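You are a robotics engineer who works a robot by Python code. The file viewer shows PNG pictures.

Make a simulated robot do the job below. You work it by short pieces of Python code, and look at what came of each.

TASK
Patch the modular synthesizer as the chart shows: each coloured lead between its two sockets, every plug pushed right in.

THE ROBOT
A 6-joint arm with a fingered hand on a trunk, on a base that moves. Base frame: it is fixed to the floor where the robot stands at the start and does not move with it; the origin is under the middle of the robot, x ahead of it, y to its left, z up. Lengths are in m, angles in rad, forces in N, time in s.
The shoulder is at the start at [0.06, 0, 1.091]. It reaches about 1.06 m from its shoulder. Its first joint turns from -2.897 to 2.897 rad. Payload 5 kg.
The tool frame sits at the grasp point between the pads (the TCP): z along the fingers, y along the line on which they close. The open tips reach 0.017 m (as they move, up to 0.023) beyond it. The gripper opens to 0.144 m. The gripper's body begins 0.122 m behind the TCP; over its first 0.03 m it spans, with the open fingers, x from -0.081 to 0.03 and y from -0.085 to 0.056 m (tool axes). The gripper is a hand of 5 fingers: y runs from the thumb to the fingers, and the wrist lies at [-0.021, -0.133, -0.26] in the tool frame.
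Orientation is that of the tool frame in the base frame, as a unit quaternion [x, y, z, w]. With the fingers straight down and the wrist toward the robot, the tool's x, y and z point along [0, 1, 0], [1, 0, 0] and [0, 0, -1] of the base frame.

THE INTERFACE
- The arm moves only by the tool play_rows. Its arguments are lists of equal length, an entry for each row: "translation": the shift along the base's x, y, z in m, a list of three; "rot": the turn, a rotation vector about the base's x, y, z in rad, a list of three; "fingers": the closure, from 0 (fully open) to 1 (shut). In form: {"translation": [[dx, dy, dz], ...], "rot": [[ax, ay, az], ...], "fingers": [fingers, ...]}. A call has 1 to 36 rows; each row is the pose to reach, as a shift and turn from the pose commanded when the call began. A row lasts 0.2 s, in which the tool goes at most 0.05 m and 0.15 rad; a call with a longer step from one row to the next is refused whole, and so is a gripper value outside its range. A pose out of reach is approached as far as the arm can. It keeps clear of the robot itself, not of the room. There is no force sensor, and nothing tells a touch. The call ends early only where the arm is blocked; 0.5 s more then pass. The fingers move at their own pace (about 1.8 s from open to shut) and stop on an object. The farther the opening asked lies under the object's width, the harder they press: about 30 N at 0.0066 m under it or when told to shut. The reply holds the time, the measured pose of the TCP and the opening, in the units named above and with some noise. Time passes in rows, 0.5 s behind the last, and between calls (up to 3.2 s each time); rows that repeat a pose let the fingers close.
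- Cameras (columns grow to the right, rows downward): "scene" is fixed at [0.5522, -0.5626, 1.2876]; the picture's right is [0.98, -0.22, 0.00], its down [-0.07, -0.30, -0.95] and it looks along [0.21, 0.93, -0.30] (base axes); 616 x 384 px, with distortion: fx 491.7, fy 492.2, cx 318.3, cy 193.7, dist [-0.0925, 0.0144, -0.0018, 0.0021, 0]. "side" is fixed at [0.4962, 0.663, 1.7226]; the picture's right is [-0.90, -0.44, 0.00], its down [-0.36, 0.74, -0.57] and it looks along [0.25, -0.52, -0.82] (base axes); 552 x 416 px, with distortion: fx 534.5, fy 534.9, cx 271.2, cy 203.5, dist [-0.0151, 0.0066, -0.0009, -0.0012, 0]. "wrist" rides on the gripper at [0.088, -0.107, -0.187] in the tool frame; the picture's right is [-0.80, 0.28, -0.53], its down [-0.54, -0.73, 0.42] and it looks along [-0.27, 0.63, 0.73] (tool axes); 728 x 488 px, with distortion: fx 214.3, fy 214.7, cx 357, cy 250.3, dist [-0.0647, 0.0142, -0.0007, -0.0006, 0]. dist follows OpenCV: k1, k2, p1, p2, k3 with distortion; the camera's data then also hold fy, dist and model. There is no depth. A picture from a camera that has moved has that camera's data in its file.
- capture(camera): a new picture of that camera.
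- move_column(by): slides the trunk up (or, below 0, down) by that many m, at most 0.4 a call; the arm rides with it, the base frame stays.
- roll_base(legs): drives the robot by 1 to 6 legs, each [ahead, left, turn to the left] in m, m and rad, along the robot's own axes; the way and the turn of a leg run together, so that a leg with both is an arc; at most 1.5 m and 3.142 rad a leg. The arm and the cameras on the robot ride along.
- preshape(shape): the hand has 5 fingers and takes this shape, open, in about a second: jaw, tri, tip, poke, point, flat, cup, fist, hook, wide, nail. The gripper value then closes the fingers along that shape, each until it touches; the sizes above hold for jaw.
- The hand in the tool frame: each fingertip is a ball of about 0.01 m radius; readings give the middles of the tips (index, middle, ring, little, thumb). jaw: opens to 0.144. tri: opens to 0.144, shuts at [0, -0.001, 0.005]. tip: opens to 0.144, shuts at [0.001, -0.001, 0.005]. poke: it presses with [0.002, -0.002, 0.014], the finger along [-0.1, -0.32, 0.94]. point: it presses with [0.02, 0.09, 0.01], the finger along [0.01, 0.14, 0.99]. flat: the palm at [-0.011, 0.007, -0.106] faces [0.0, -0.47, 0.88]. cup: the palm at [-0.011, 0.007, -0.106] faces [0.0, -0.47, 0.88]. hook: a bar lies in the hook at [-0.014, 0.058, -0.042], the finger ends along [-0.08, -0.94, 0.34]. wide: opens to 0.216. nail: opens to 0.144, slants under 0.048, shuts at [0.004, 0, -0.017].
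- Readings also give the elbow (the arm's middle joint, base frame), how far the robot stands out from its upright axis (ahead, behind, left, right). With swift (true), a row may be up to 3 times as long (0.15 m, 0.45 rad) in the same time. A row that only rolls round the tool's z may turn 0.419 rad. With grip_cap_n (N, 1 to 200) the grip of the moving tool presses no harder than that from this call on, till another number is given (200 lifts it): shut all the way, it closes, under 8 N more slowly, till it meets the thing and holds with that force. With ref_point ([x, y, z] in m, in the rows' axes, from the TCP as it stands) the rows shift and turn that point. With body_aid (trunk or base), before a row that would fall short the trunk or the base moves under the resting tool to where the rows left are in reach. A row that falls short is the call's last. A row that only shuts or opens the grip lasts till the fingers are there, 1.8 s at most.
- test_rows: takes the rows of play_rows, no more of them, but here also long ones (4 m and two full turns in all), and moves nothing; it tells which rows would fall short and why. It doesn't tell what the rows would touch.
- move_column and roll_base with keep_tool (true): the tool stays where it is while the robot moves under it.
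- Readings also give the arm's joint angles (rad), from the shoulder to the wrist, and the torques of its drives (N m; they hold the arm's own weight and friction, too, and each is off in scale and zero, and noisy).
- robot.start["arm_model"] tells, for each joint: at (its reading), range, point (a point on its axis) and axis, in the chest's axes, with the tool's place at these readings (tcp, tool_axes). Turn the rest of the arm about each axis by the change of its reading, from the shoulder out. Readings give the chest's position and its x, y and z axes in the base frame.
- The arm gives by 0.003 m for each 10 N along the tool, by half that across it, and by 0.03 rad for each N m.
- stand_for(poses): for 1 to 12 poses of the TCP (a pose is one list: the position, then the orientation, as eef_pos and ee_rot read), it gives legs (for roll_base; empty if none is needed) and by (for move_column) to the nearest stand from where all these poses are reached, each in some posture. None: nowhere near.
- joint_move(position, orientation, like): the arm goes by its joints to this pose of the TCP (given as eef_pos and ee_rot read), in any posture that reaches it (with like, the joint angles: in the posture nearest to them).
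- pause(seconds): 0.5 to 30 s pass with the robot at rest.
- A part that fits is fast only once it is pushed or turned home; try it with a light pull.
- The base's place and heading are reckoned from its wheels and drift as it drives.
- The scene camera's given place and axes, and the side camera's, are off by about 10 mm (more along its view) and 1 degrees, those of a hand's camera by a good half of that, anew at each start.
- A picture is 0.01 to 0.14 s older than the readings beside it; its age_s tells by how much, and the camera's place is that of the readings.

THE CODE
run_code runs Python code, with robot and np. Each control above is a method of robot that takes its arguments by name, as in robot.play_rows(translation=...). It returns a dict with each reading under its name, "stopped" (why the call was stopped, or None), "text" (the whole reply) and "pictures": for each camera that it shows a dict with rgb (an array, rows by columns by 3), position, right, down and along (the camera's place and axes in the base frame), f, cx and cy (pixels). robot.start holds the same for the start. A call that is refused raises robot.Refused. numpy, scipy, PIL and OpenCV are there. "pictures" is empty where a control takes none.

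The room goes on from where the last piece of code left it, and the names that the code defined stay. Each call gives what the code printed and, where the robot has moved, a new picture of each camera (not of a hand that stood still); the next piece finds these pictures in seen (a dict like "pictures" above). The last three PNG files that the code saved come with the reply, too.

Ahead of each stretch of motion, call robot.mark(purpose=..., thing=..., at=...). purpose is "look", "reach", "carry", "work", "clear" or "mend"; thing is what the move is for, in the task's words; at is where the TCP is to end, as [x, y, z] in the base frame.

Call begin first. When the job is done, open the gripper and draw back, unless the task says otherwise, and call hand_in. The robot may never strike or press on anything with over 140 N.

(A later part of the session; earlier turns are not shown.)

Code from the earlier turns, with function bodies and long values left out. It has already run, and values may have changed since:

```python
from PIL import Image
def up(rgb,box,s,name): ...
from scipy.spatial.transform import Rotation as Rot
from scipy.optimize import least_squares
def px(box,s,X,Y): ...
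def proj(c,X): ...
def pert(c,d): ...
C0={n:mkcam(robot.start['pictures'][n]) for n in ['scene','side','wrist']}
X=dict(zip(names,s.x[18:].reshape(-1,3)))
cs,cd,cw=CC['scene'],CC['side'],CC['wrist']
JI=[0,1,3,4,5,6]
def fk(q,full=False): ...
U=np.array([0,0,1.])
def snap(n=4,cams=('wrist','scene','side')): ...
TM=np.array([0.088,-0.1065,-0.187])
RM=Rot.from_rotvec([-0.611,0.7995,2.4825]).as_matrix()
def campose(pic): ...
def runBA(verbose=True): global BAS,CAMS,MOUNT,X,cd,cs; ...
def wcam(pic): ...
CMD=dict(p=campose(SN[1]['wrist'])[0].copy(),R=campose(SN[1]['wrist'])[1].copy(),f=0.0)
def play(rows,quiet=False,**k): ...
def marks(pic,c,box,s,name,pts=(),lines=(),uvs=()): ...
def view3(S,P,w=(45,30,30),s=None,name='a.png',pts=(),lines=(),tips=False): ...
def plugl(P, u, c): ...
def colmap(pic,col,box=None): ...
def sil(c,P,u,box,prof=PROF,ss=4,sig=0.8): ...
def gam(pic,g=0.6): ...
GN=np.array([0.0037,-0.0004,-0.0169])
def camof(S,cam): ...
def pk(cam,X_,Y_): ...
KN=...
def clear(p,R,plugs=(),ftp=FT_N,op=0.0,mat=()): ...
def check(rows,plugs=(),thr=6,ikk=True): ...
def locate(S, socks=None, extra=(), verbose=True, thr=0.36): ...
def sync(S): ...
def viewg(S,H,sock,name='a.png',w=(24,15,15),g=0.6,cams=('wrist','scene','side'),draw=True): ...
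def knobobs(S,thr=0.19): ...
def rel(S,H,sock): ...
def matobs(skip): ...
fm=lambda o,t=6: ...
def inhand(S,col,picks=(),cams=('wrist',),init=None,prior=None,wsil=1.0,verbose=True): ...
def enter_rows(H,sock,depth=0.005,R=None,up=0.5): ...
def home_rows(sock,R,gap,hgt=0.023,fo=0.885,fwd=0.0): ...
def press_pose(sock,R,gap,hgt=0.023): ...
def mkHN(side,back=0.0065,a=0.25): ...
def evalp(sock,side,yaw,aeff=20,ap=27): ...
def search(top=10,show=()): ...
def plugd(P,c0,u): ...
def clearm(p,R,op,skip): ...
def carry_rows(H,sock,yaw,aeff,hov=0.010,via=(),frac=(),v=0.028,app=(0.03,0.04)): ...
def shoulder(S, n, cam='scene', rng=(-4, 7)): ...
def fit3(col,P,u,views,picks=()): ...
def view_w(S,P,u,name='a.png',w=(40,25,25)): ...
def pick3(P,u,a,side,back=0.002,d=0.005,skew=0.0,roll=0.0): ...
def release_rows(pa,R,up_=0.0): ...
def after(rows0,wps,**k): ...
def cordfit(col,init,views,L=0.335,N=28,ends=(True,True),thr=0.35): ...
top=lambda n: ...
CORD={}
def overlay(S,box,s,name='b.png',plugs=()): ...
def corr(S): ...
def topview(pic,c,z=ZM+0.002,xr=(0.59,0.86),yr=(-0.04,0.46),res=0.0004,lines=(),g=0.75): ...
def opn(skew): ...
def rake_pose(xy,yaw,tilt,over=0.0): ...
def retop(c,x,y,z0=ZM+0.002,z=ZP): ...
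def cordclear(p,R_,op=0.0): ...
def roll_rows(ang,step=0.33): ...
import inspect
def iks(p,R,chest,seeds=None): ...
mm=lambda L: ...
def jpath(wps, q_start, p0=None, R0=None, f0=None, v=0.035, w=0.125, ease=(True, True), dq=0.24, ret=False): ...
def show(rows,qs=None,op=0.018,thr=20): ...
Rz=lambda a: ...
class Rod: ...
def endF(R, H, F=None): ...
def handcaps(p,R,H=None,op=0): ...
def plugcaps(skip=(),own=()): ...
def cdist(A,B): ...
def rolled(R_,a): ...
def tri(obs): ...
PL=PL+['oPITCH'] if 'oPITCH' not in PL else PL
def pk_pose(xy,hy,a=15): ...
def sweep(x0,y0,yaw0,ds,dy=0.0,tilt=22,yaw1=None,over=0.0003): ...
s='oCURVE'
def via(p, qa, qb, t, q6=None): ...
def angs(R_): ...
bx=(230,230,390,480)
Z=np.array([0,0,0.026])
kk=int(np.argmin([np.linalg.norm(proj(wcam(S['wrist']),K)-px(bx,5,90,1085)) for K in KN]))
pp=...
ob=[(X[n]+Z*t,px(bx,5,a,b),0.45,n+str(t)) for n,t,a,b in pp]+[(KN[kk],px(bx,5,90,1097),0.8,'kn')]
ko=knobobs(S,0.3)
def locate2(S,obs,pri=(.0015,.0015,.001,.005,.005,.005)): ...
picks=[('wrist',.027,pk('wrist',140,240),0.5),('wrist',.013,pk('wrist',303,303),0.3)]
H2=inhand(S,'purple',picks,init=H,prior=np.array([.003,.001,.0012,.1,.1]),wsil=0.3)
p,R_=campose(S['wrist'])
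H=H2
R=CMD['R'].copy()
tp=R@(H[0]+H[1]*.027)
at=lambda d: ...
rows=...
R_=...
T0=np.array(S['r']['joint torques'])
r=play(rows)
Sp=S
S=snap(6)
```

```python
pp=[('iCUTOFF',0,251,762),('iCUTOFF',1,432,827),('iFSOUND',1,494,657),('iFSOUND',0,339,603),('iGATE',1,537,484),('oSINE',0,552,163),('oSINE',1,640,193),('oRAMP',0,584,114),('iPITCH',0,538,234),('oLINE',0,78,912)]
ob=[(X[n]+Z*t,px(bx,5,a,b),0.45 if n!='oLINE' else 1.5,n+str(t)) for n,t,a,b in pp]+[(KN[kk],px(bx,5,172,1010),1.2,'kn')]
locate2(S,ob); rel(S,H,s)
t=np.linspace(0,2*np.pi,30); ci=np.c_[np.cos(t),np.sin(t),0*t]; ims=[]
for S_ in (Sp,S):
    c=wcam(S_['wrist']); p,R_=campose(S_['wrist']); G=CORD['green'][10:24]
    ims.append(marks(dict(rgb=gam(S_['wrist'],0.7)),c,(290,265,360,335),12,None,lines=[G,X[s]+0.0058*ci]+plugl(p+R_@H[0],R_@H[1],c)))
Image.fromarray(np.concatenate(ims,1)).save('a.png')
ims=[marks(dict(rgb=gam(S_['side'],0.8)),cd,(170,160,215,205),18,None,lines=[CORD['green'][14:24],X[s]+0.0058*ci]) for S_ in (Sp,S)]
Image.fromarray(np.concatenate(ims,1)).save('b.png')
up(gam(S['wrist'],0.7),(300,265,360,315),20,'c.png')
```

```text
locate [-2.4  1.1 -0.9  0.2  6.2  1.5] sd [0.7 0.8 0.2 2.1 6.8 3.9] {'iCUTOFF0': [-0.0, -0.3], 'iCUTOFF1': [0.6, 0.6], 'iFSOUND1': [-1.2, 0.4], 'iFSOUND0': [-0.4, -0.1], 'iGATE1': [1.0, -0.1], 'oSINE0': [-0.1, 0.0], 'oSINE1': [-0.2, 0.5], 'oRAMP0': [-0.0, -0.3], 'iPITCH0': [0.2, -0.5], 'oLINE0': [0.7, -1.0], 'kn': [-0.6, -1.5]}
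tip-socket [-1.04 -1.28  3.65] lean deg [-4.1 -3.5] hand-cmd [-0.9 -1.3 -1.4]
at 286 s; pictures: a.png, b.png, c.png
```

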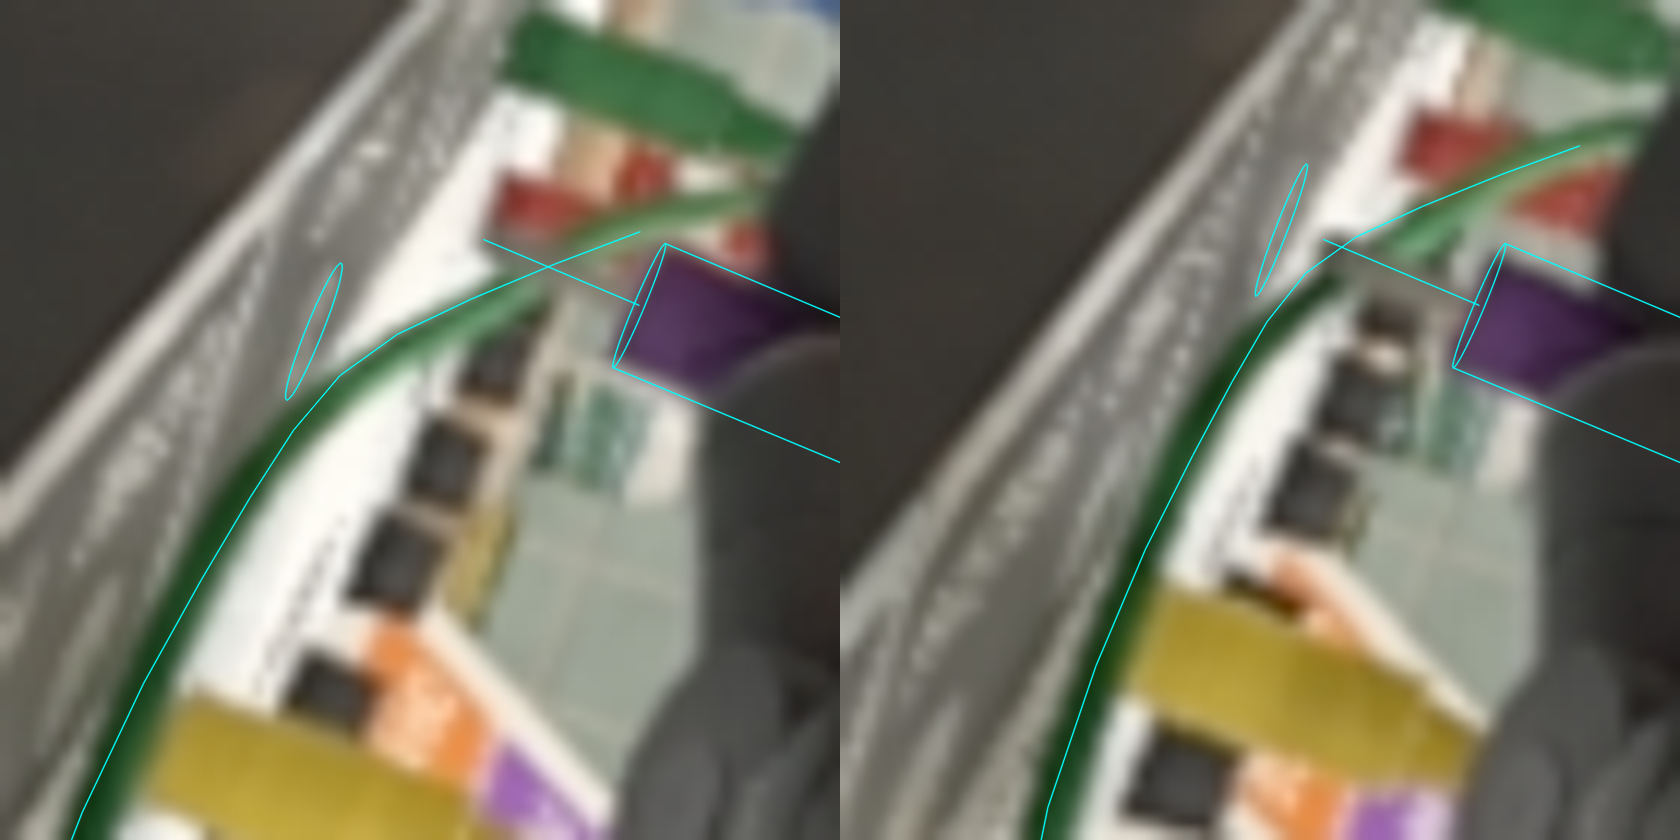

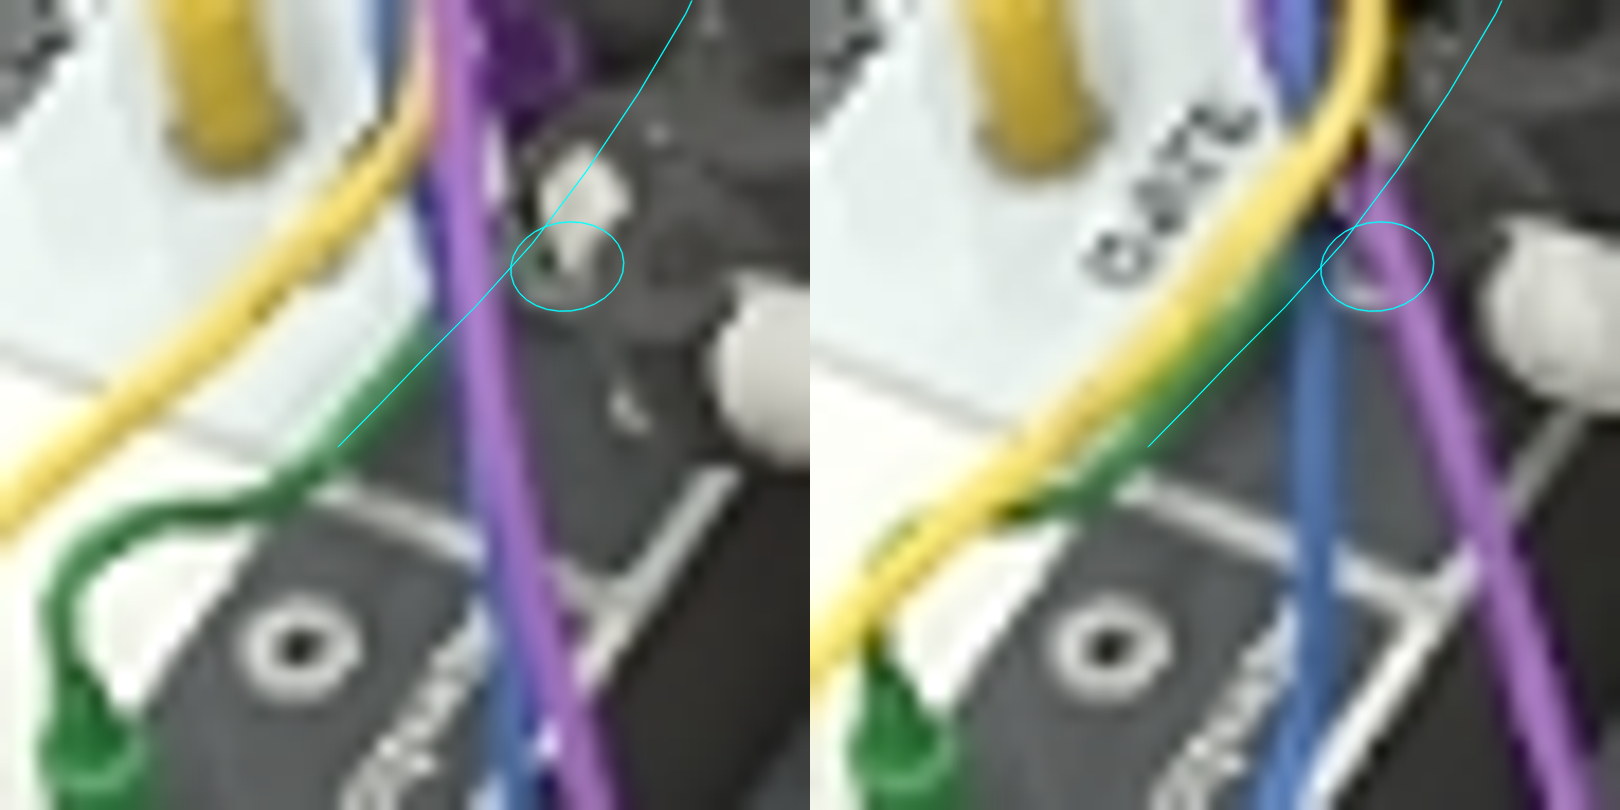

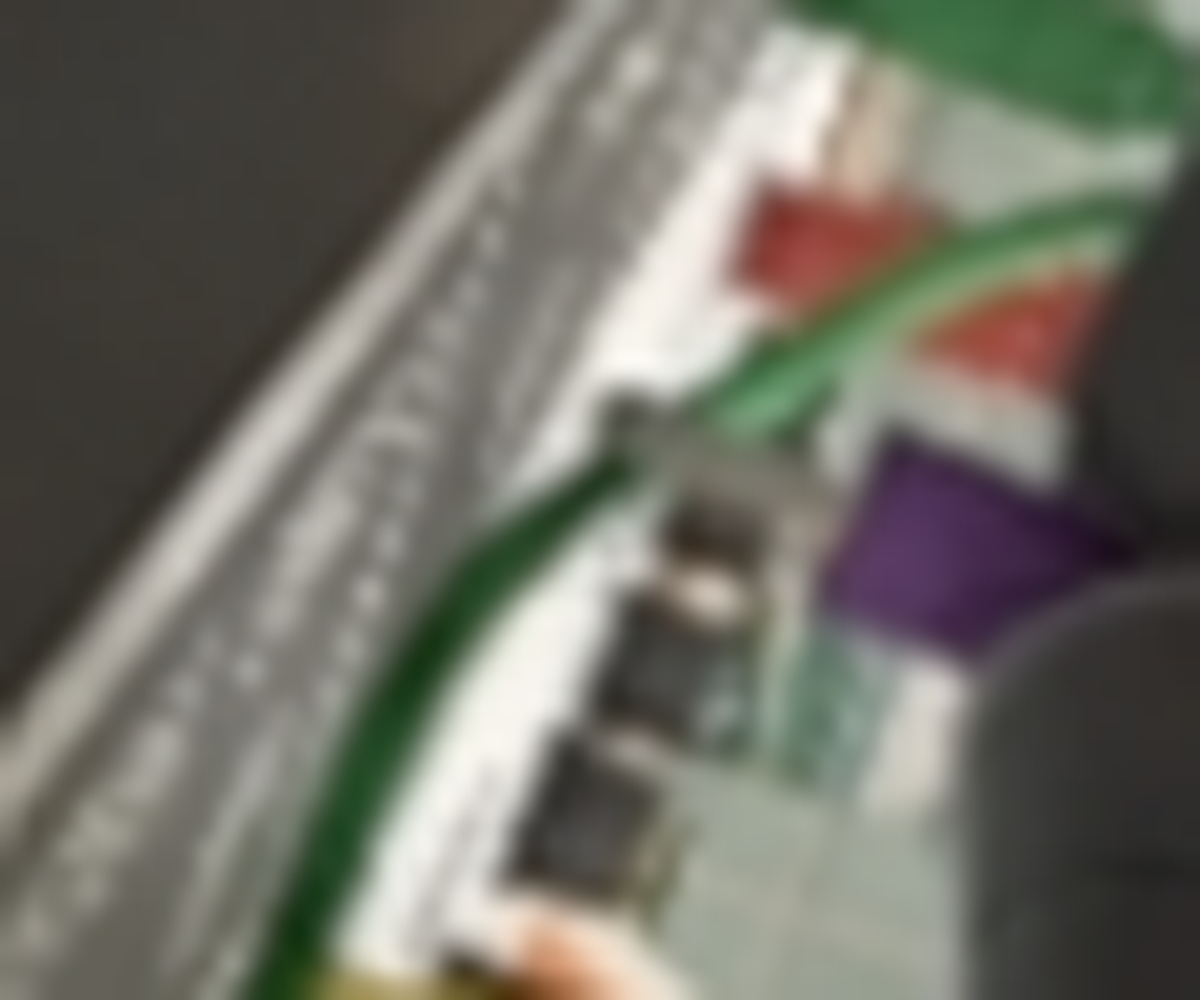

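```python
COR=corr(S); sync(S); R=CMD['R'].copy()
rows,upr=enter_rows(H,s); upr=upr+[-0.0005,0,0]; rows+=[(upr-[0,0,0.0075],R,1)]
print([((p-CMD['p'])*1e3).round(1).tolist() for p,_,_ in rows]); check(rows+[(upr-[0,0,0.016],R,1)],PL,thr=8)
robot.mark(purpose='work',thing='purple plug into SHAPE: CURVE',at=[float(v) for v in upr-[0,0,0.014]])
T0=np.array(S['r']['joint torques'])
r=play(rows); print(np.array(r['joint torques'])-T0)
S=snap(6); rel(S,H,s); viewg(S,H,s,cams=('wrist','side')); up(gam(S['wrist'],0.7),bx,5,'c.png')
```

```text
[[1.0, 1.3, -2.2], [1.0, 1.3, -4.2], [1.0, 1.3, -6.2], [0.1, 0.5, -8.7], [-1.4, -0.4, -11.2]]
rows 6 near {'iFSOUND': (6.7, 'tj', 3), 'case': (5.8, 'i2', 5)}
q end [0.57 0.65 1.25 0.34 2.28 2.12 0.  ] min|q6| 2.28 max step [0.   0.01 0.01 0.   0.01 0.01] ikerr 0.0
t 287.6 rows 5 pos [0.8803 0.1833 0.9656] err mm [ 2.4 -0.8  2.3] rot err [-0.002 -0.007 -0.001] open 0.0001 idx [ 0.0052  0.01   -0.0147] thumb [ 0.0017 -0.0127 -0.0167] q [0.571, 0.646, 0.0, 1.215, 0.34, 2.297, 2.135] chest [0.1777, 0.2784, 0.9007]
[ 0.42  3.85 -0.59  1.99 -1.31 -1.11  0.2 ]
tip-socket [ 1.91 -2.52 -5.22] lean deg [-3.9 -3.5] hand-cmd [ 4.2 -0.9  2.3]
at 288 s; pictures: scene, wrist, side, a.png, c.png
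```

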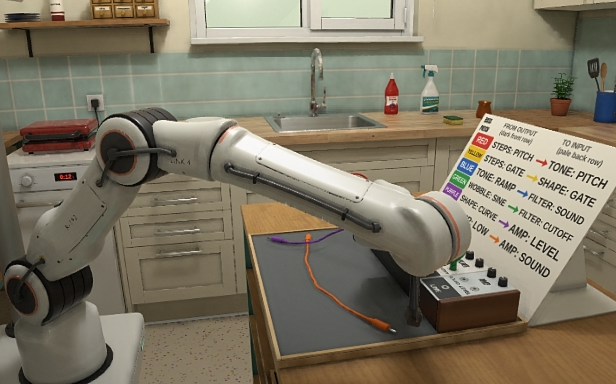

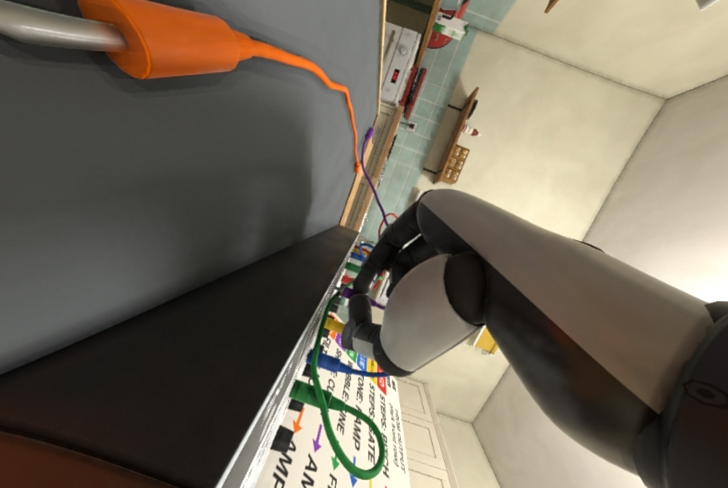

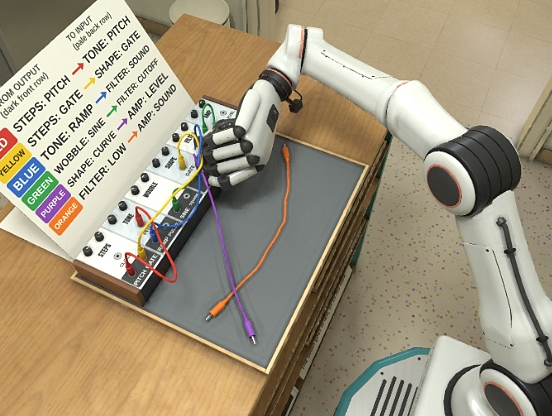

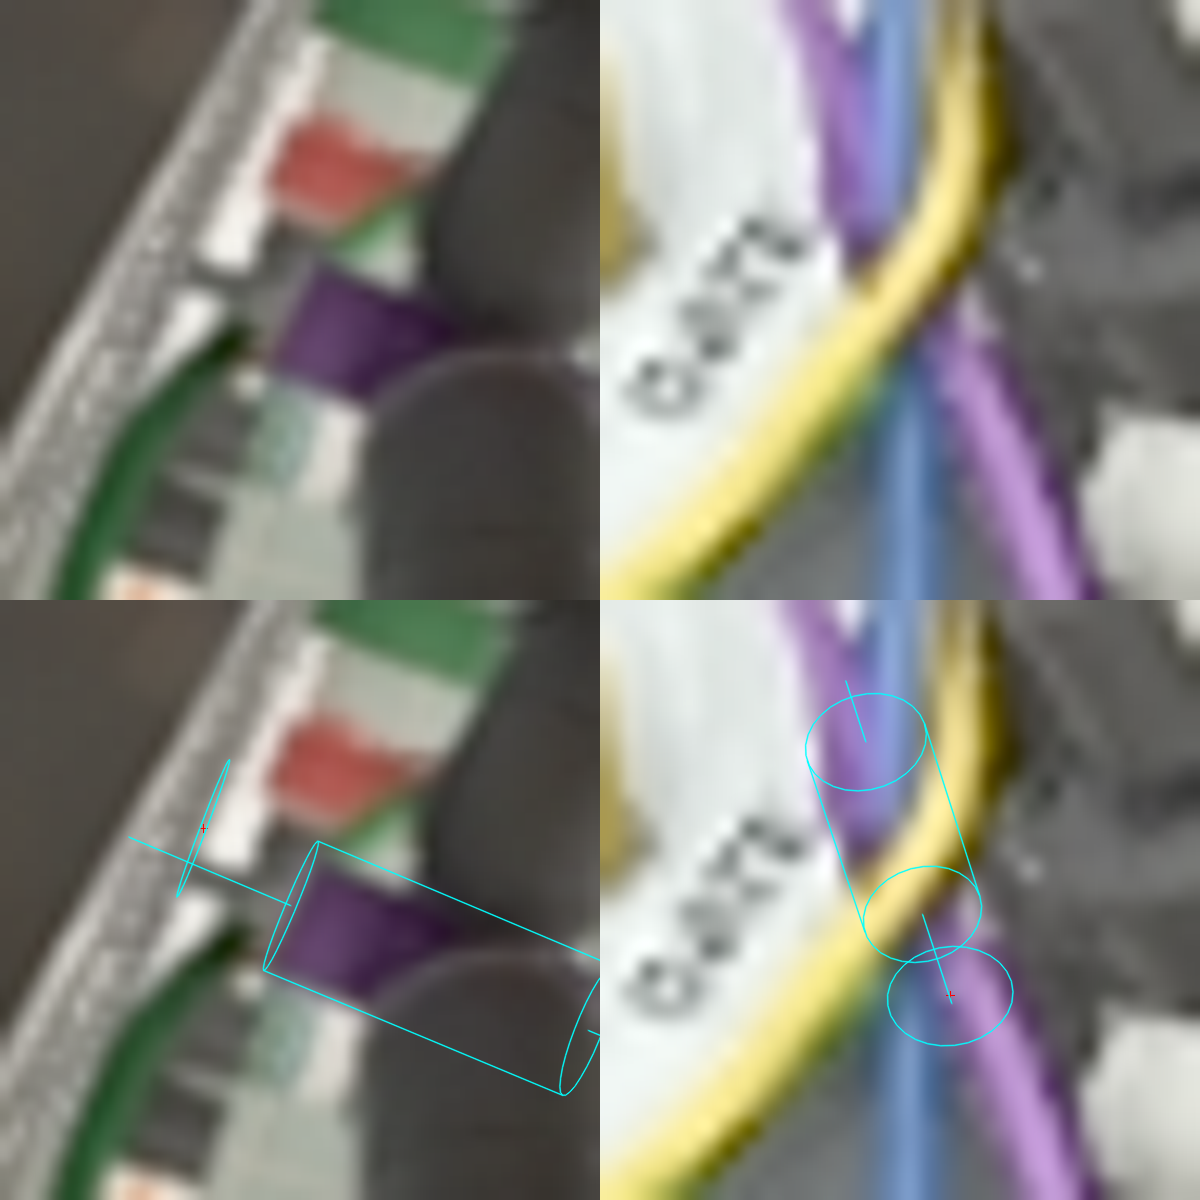

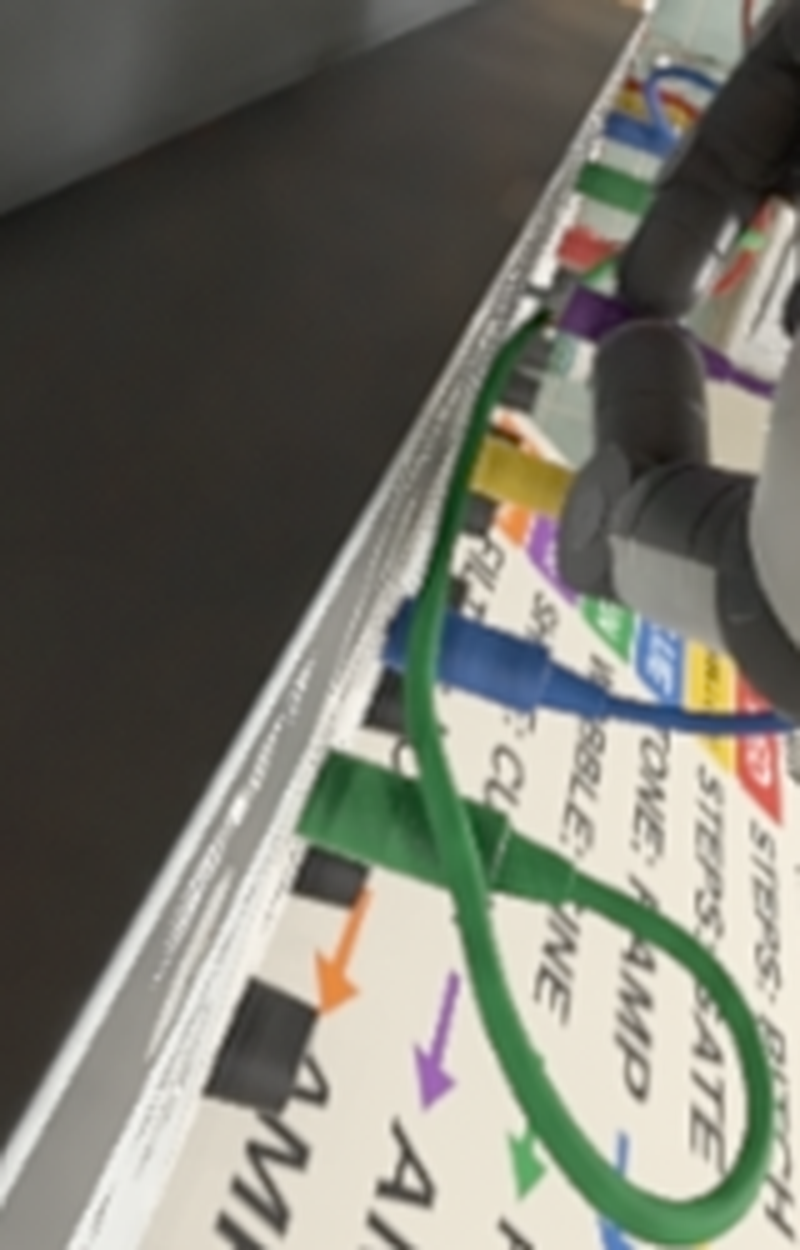

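```python
rows=[(upr-[0,0,d*1e-3],R,1) for d in (10,13,16,19,22,24.5)]
r=play(rows,grip_cap_n=21); print(np.array(r['joint torques'])-T0)
S=snap(6); rel(S,H,s); viewg(S,H,s,cams=('wrist','side')); up(gam(S['wrist'],0.7),bx,5,'c.png')
def force(r,T0):
    q=np.array(r['joint angles']); p0_=fk(q)[0]; J=[]
    for j in JI: qq=q.copy(); qq[j]+=1e-5; J.append((fk(qq)[0]-p0_)/1e-5)
    return -np.linalg.lstsq(np.array(J),(np.array(r['joint torques'])-T0)[JI],rcond=None)[0]
print('force',force(r,T0))
```

```text
t 289.3 rows 6 pos [0.8781 0.1816 0.9569] err mm [ 0.2 -2.5 10.6] rot err [ 0.    -0.009  0.   ] open 0.0008 idx [ 0.0052  0.01   -0.0147] thumb [ 0.0011 -0.0129 -0.0176] q [0.572, 0.651, 0.0, 1.234, 0.344, 2.283, 2.119] chest [0.1756, 0.2775, 0.8994]
[-1.33  9.23 -0.17  6.46 -3.33 -3.06  0.54]
tip-socket [ -0.41  -3.59 -15.44] lean deg [-3.7 -3.5] hand-cmd [ 1.8 -2.   9.1]
force [ 0.6178 -2.3507 15.9541]
at 289 s; pictures: scene, wrist, side, a.png, c.png
```

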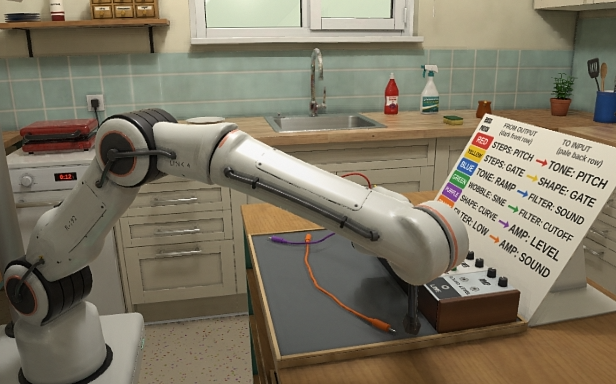

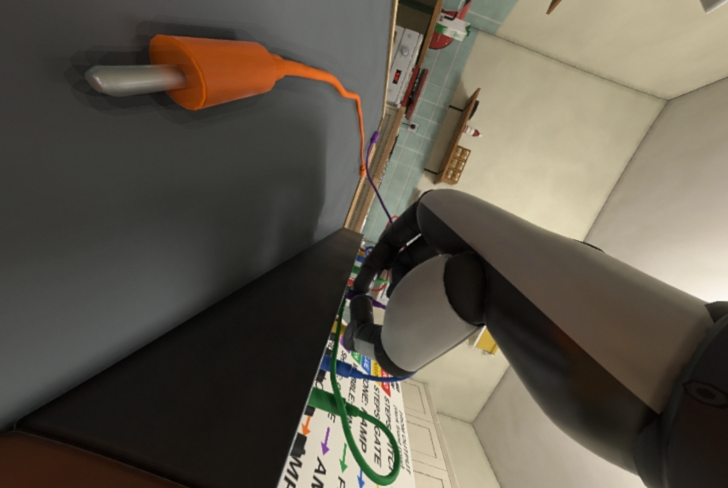

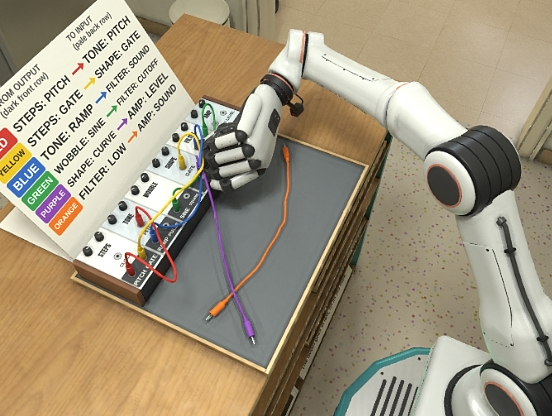

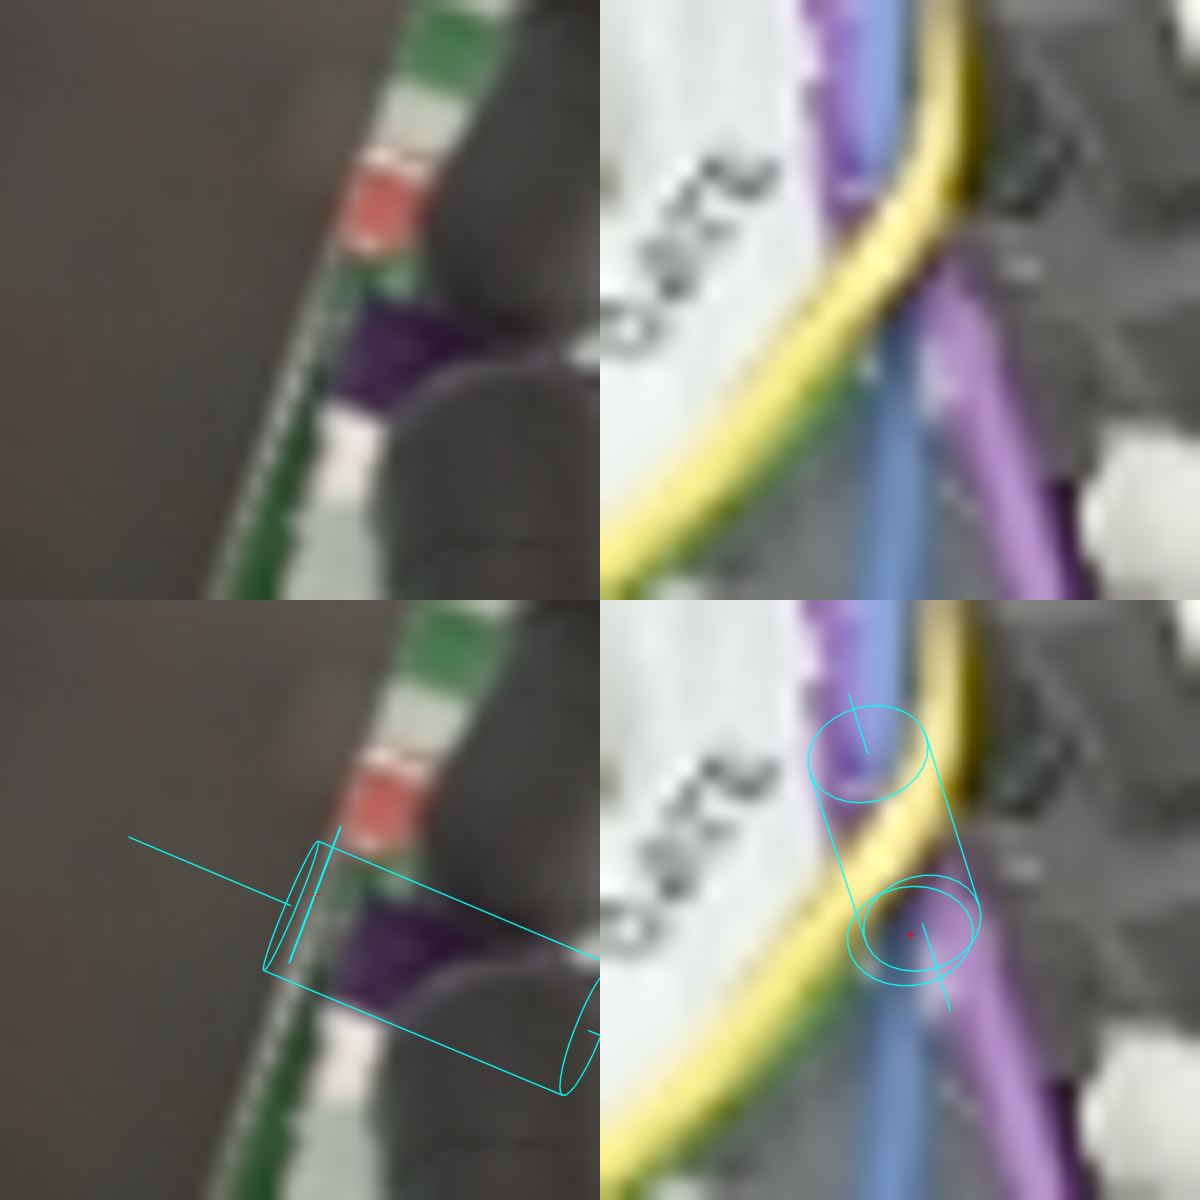

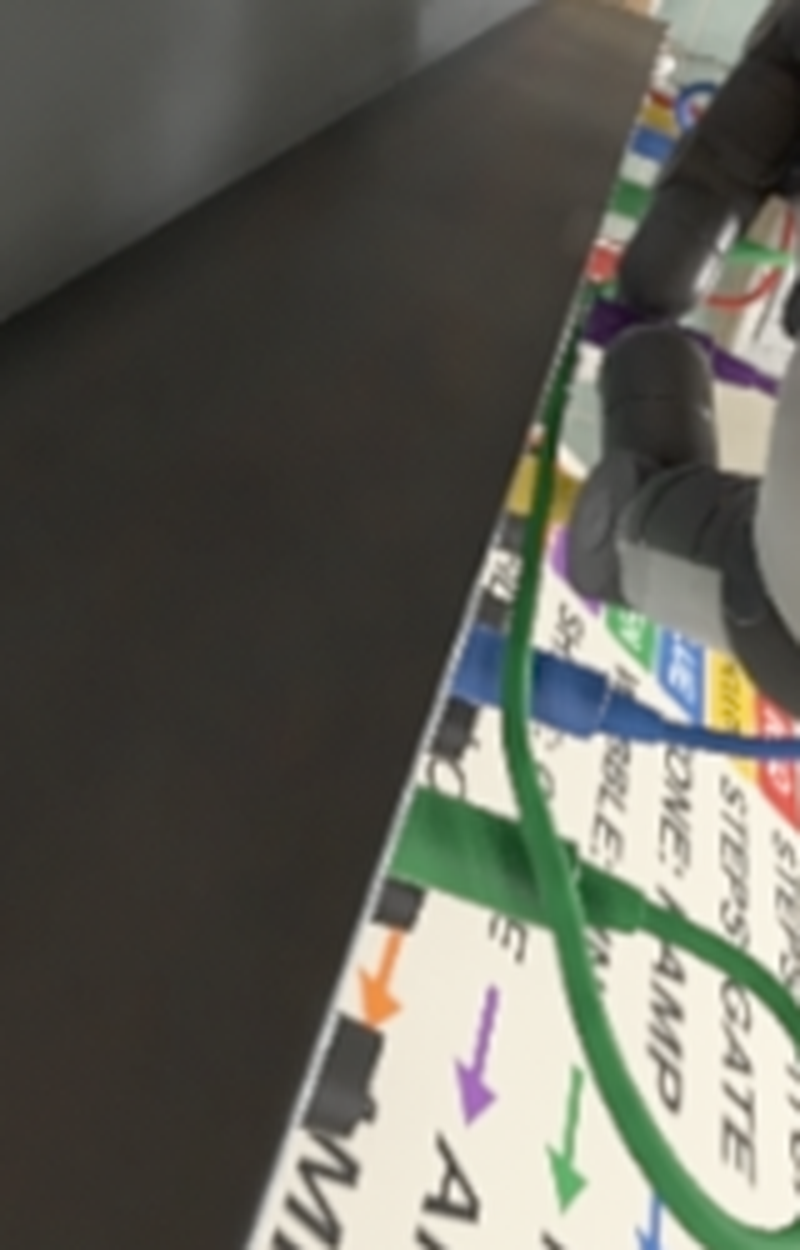

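```python
def about(p,R_,c,rv): Q=Rot.from_rotvec(rv).as_matrix(); return c+Q@(p-c),Q@R_
base=upr+np.array([-0.0018,0.0012,-0.022]); cax=base+R@H[0]
rows=[(*about(base,R,cax,U*np.radians(a)),1) for a in (-3,-9,-12,-6,1,3,-4,-10,-4,0)]
robot.mark(purpose='mend',thing='work the green cord out from under the purple plug in SHAPE: CURVE',at=[float(v) for v in upr-[0,0,0.014]])
r=play(rows); print('force',force(r,T0))
Sq=S; S=snap(6)
Image.fromarray(np.concatenate([marks(dict(rgb=gam(S_['wrist'],0.6)),None,(320,265,375,325),14,None) for S_ in (Sq,S)],1)).save('a.png')
Image.fromarray(np.concatenate([marks(dict(rgb=gam(S_['side'],0.8)),None,(170,160,215,205),16,None) for S_ in (Sq,S)],1)).save('b.png')
```

```text
t 291.6 rows 10 pos [0.8771 0.1833 0.9557] err mm [ 1.  -2.   6.9] rot err [-0.001 -0.008  0.002] open 0.0011 idx [ 0.0054  0.0099 -0.0165] thumb [ 0.0019 -0.0145 -0.017 ] q [0.572, 0.646, 0.0, 1.241, 0.34, 2.283, 2.115] chest [0.176, 0.2774, 0.9004]
force [ 1.7671 -5.3491 11.7959]
at 292 s; pictures: scene, wrist, side, a.png, b.png
```

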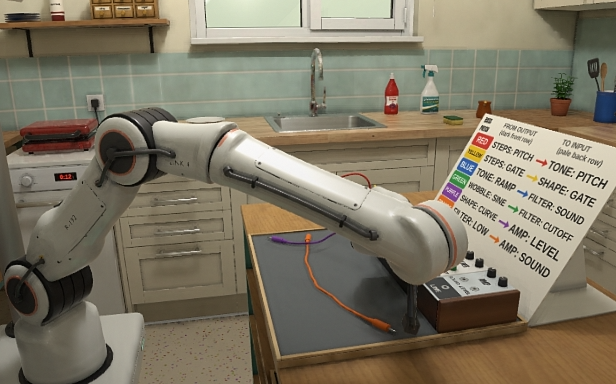

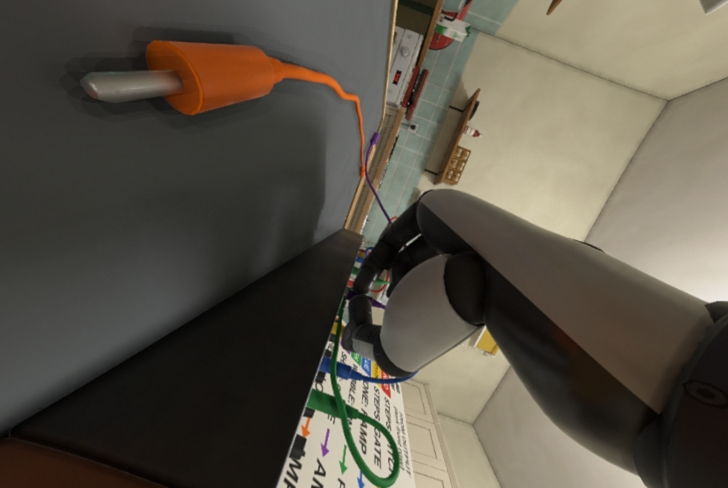

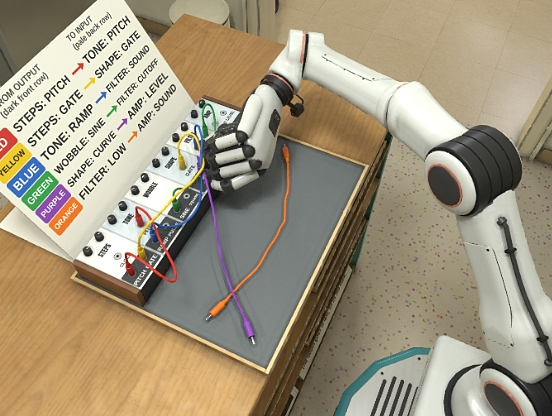

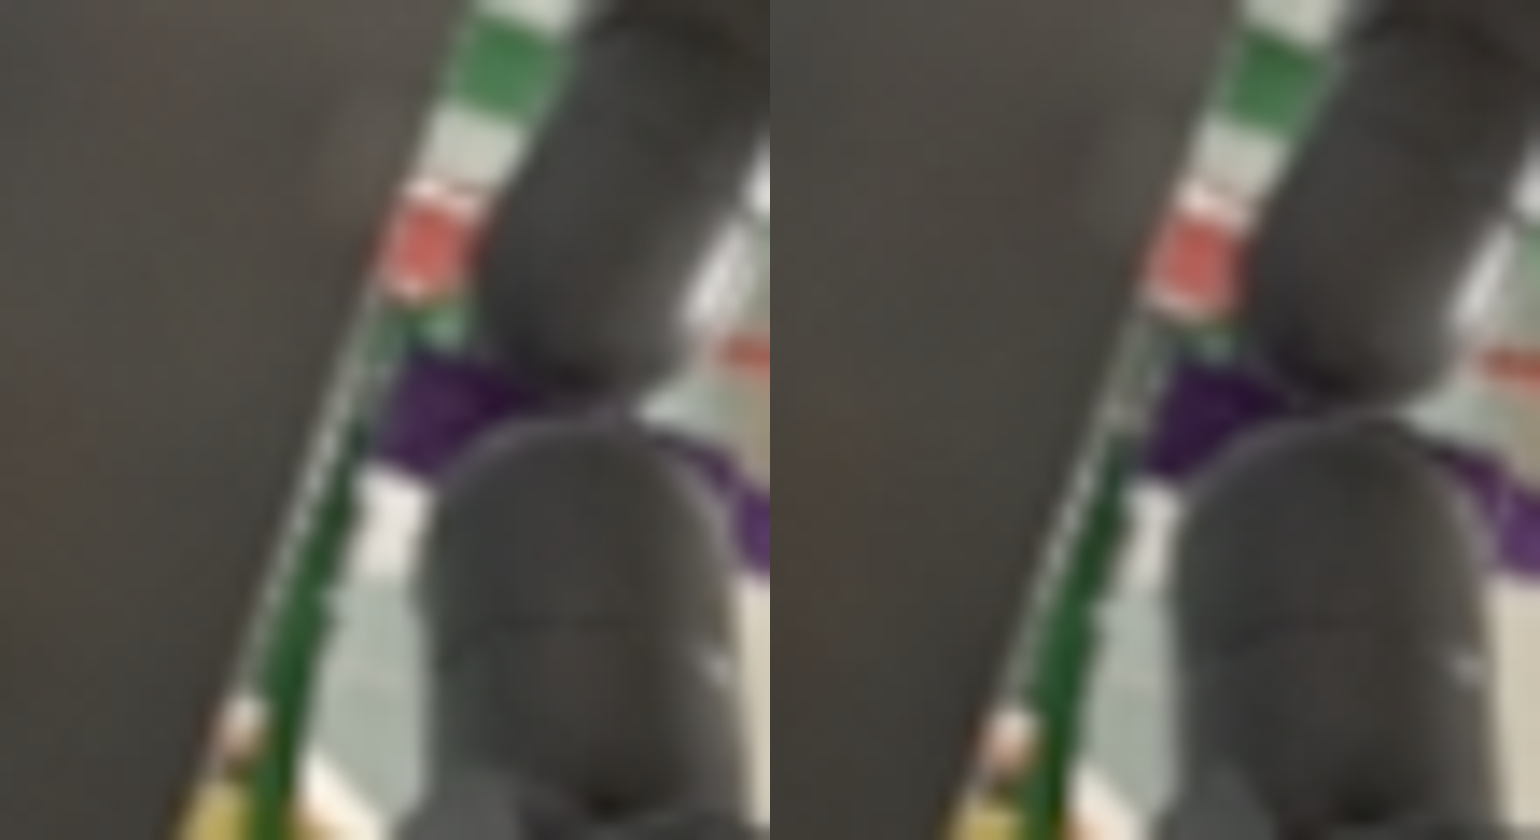

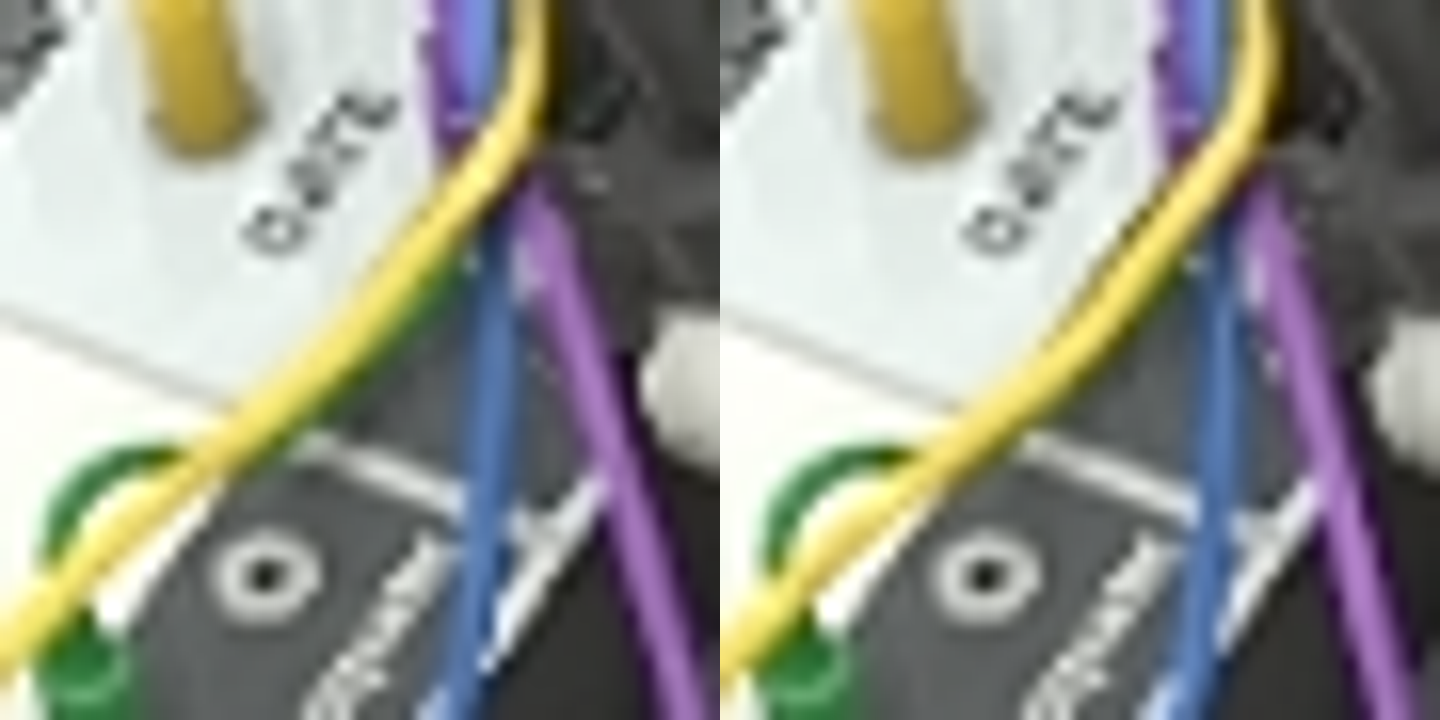

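```python
import inspect
S=snap()
print(S.keys())
Image.fromarray(gam(S['wrist'],0.7)).resize((1456,976),Image.BICUBIC).save('a.png')
up(gam(S['scene'],0.7),(250,110,530,300),5.5,'b.png')
c=camof(S,'side'); print(proj(c,X['oCURVE']), proj(camof(S,'scene'),X['oCURVE']))
q=np.round(proj(c,X['oCURVE'])).astype(int)
up(gam(S['side'],0.7),(q[0]-130,q[1]-100,q[0]+110,q[1]+130),5,'c.png')
```

```text
dict_keys(['wrist', 'scene', 'side', 'p', 'R', 'ft', 'r'])
[200.9867 174.2727] [409.2583 250.4548]
at 292 s; pictures: a.png, b.png, c.png
```

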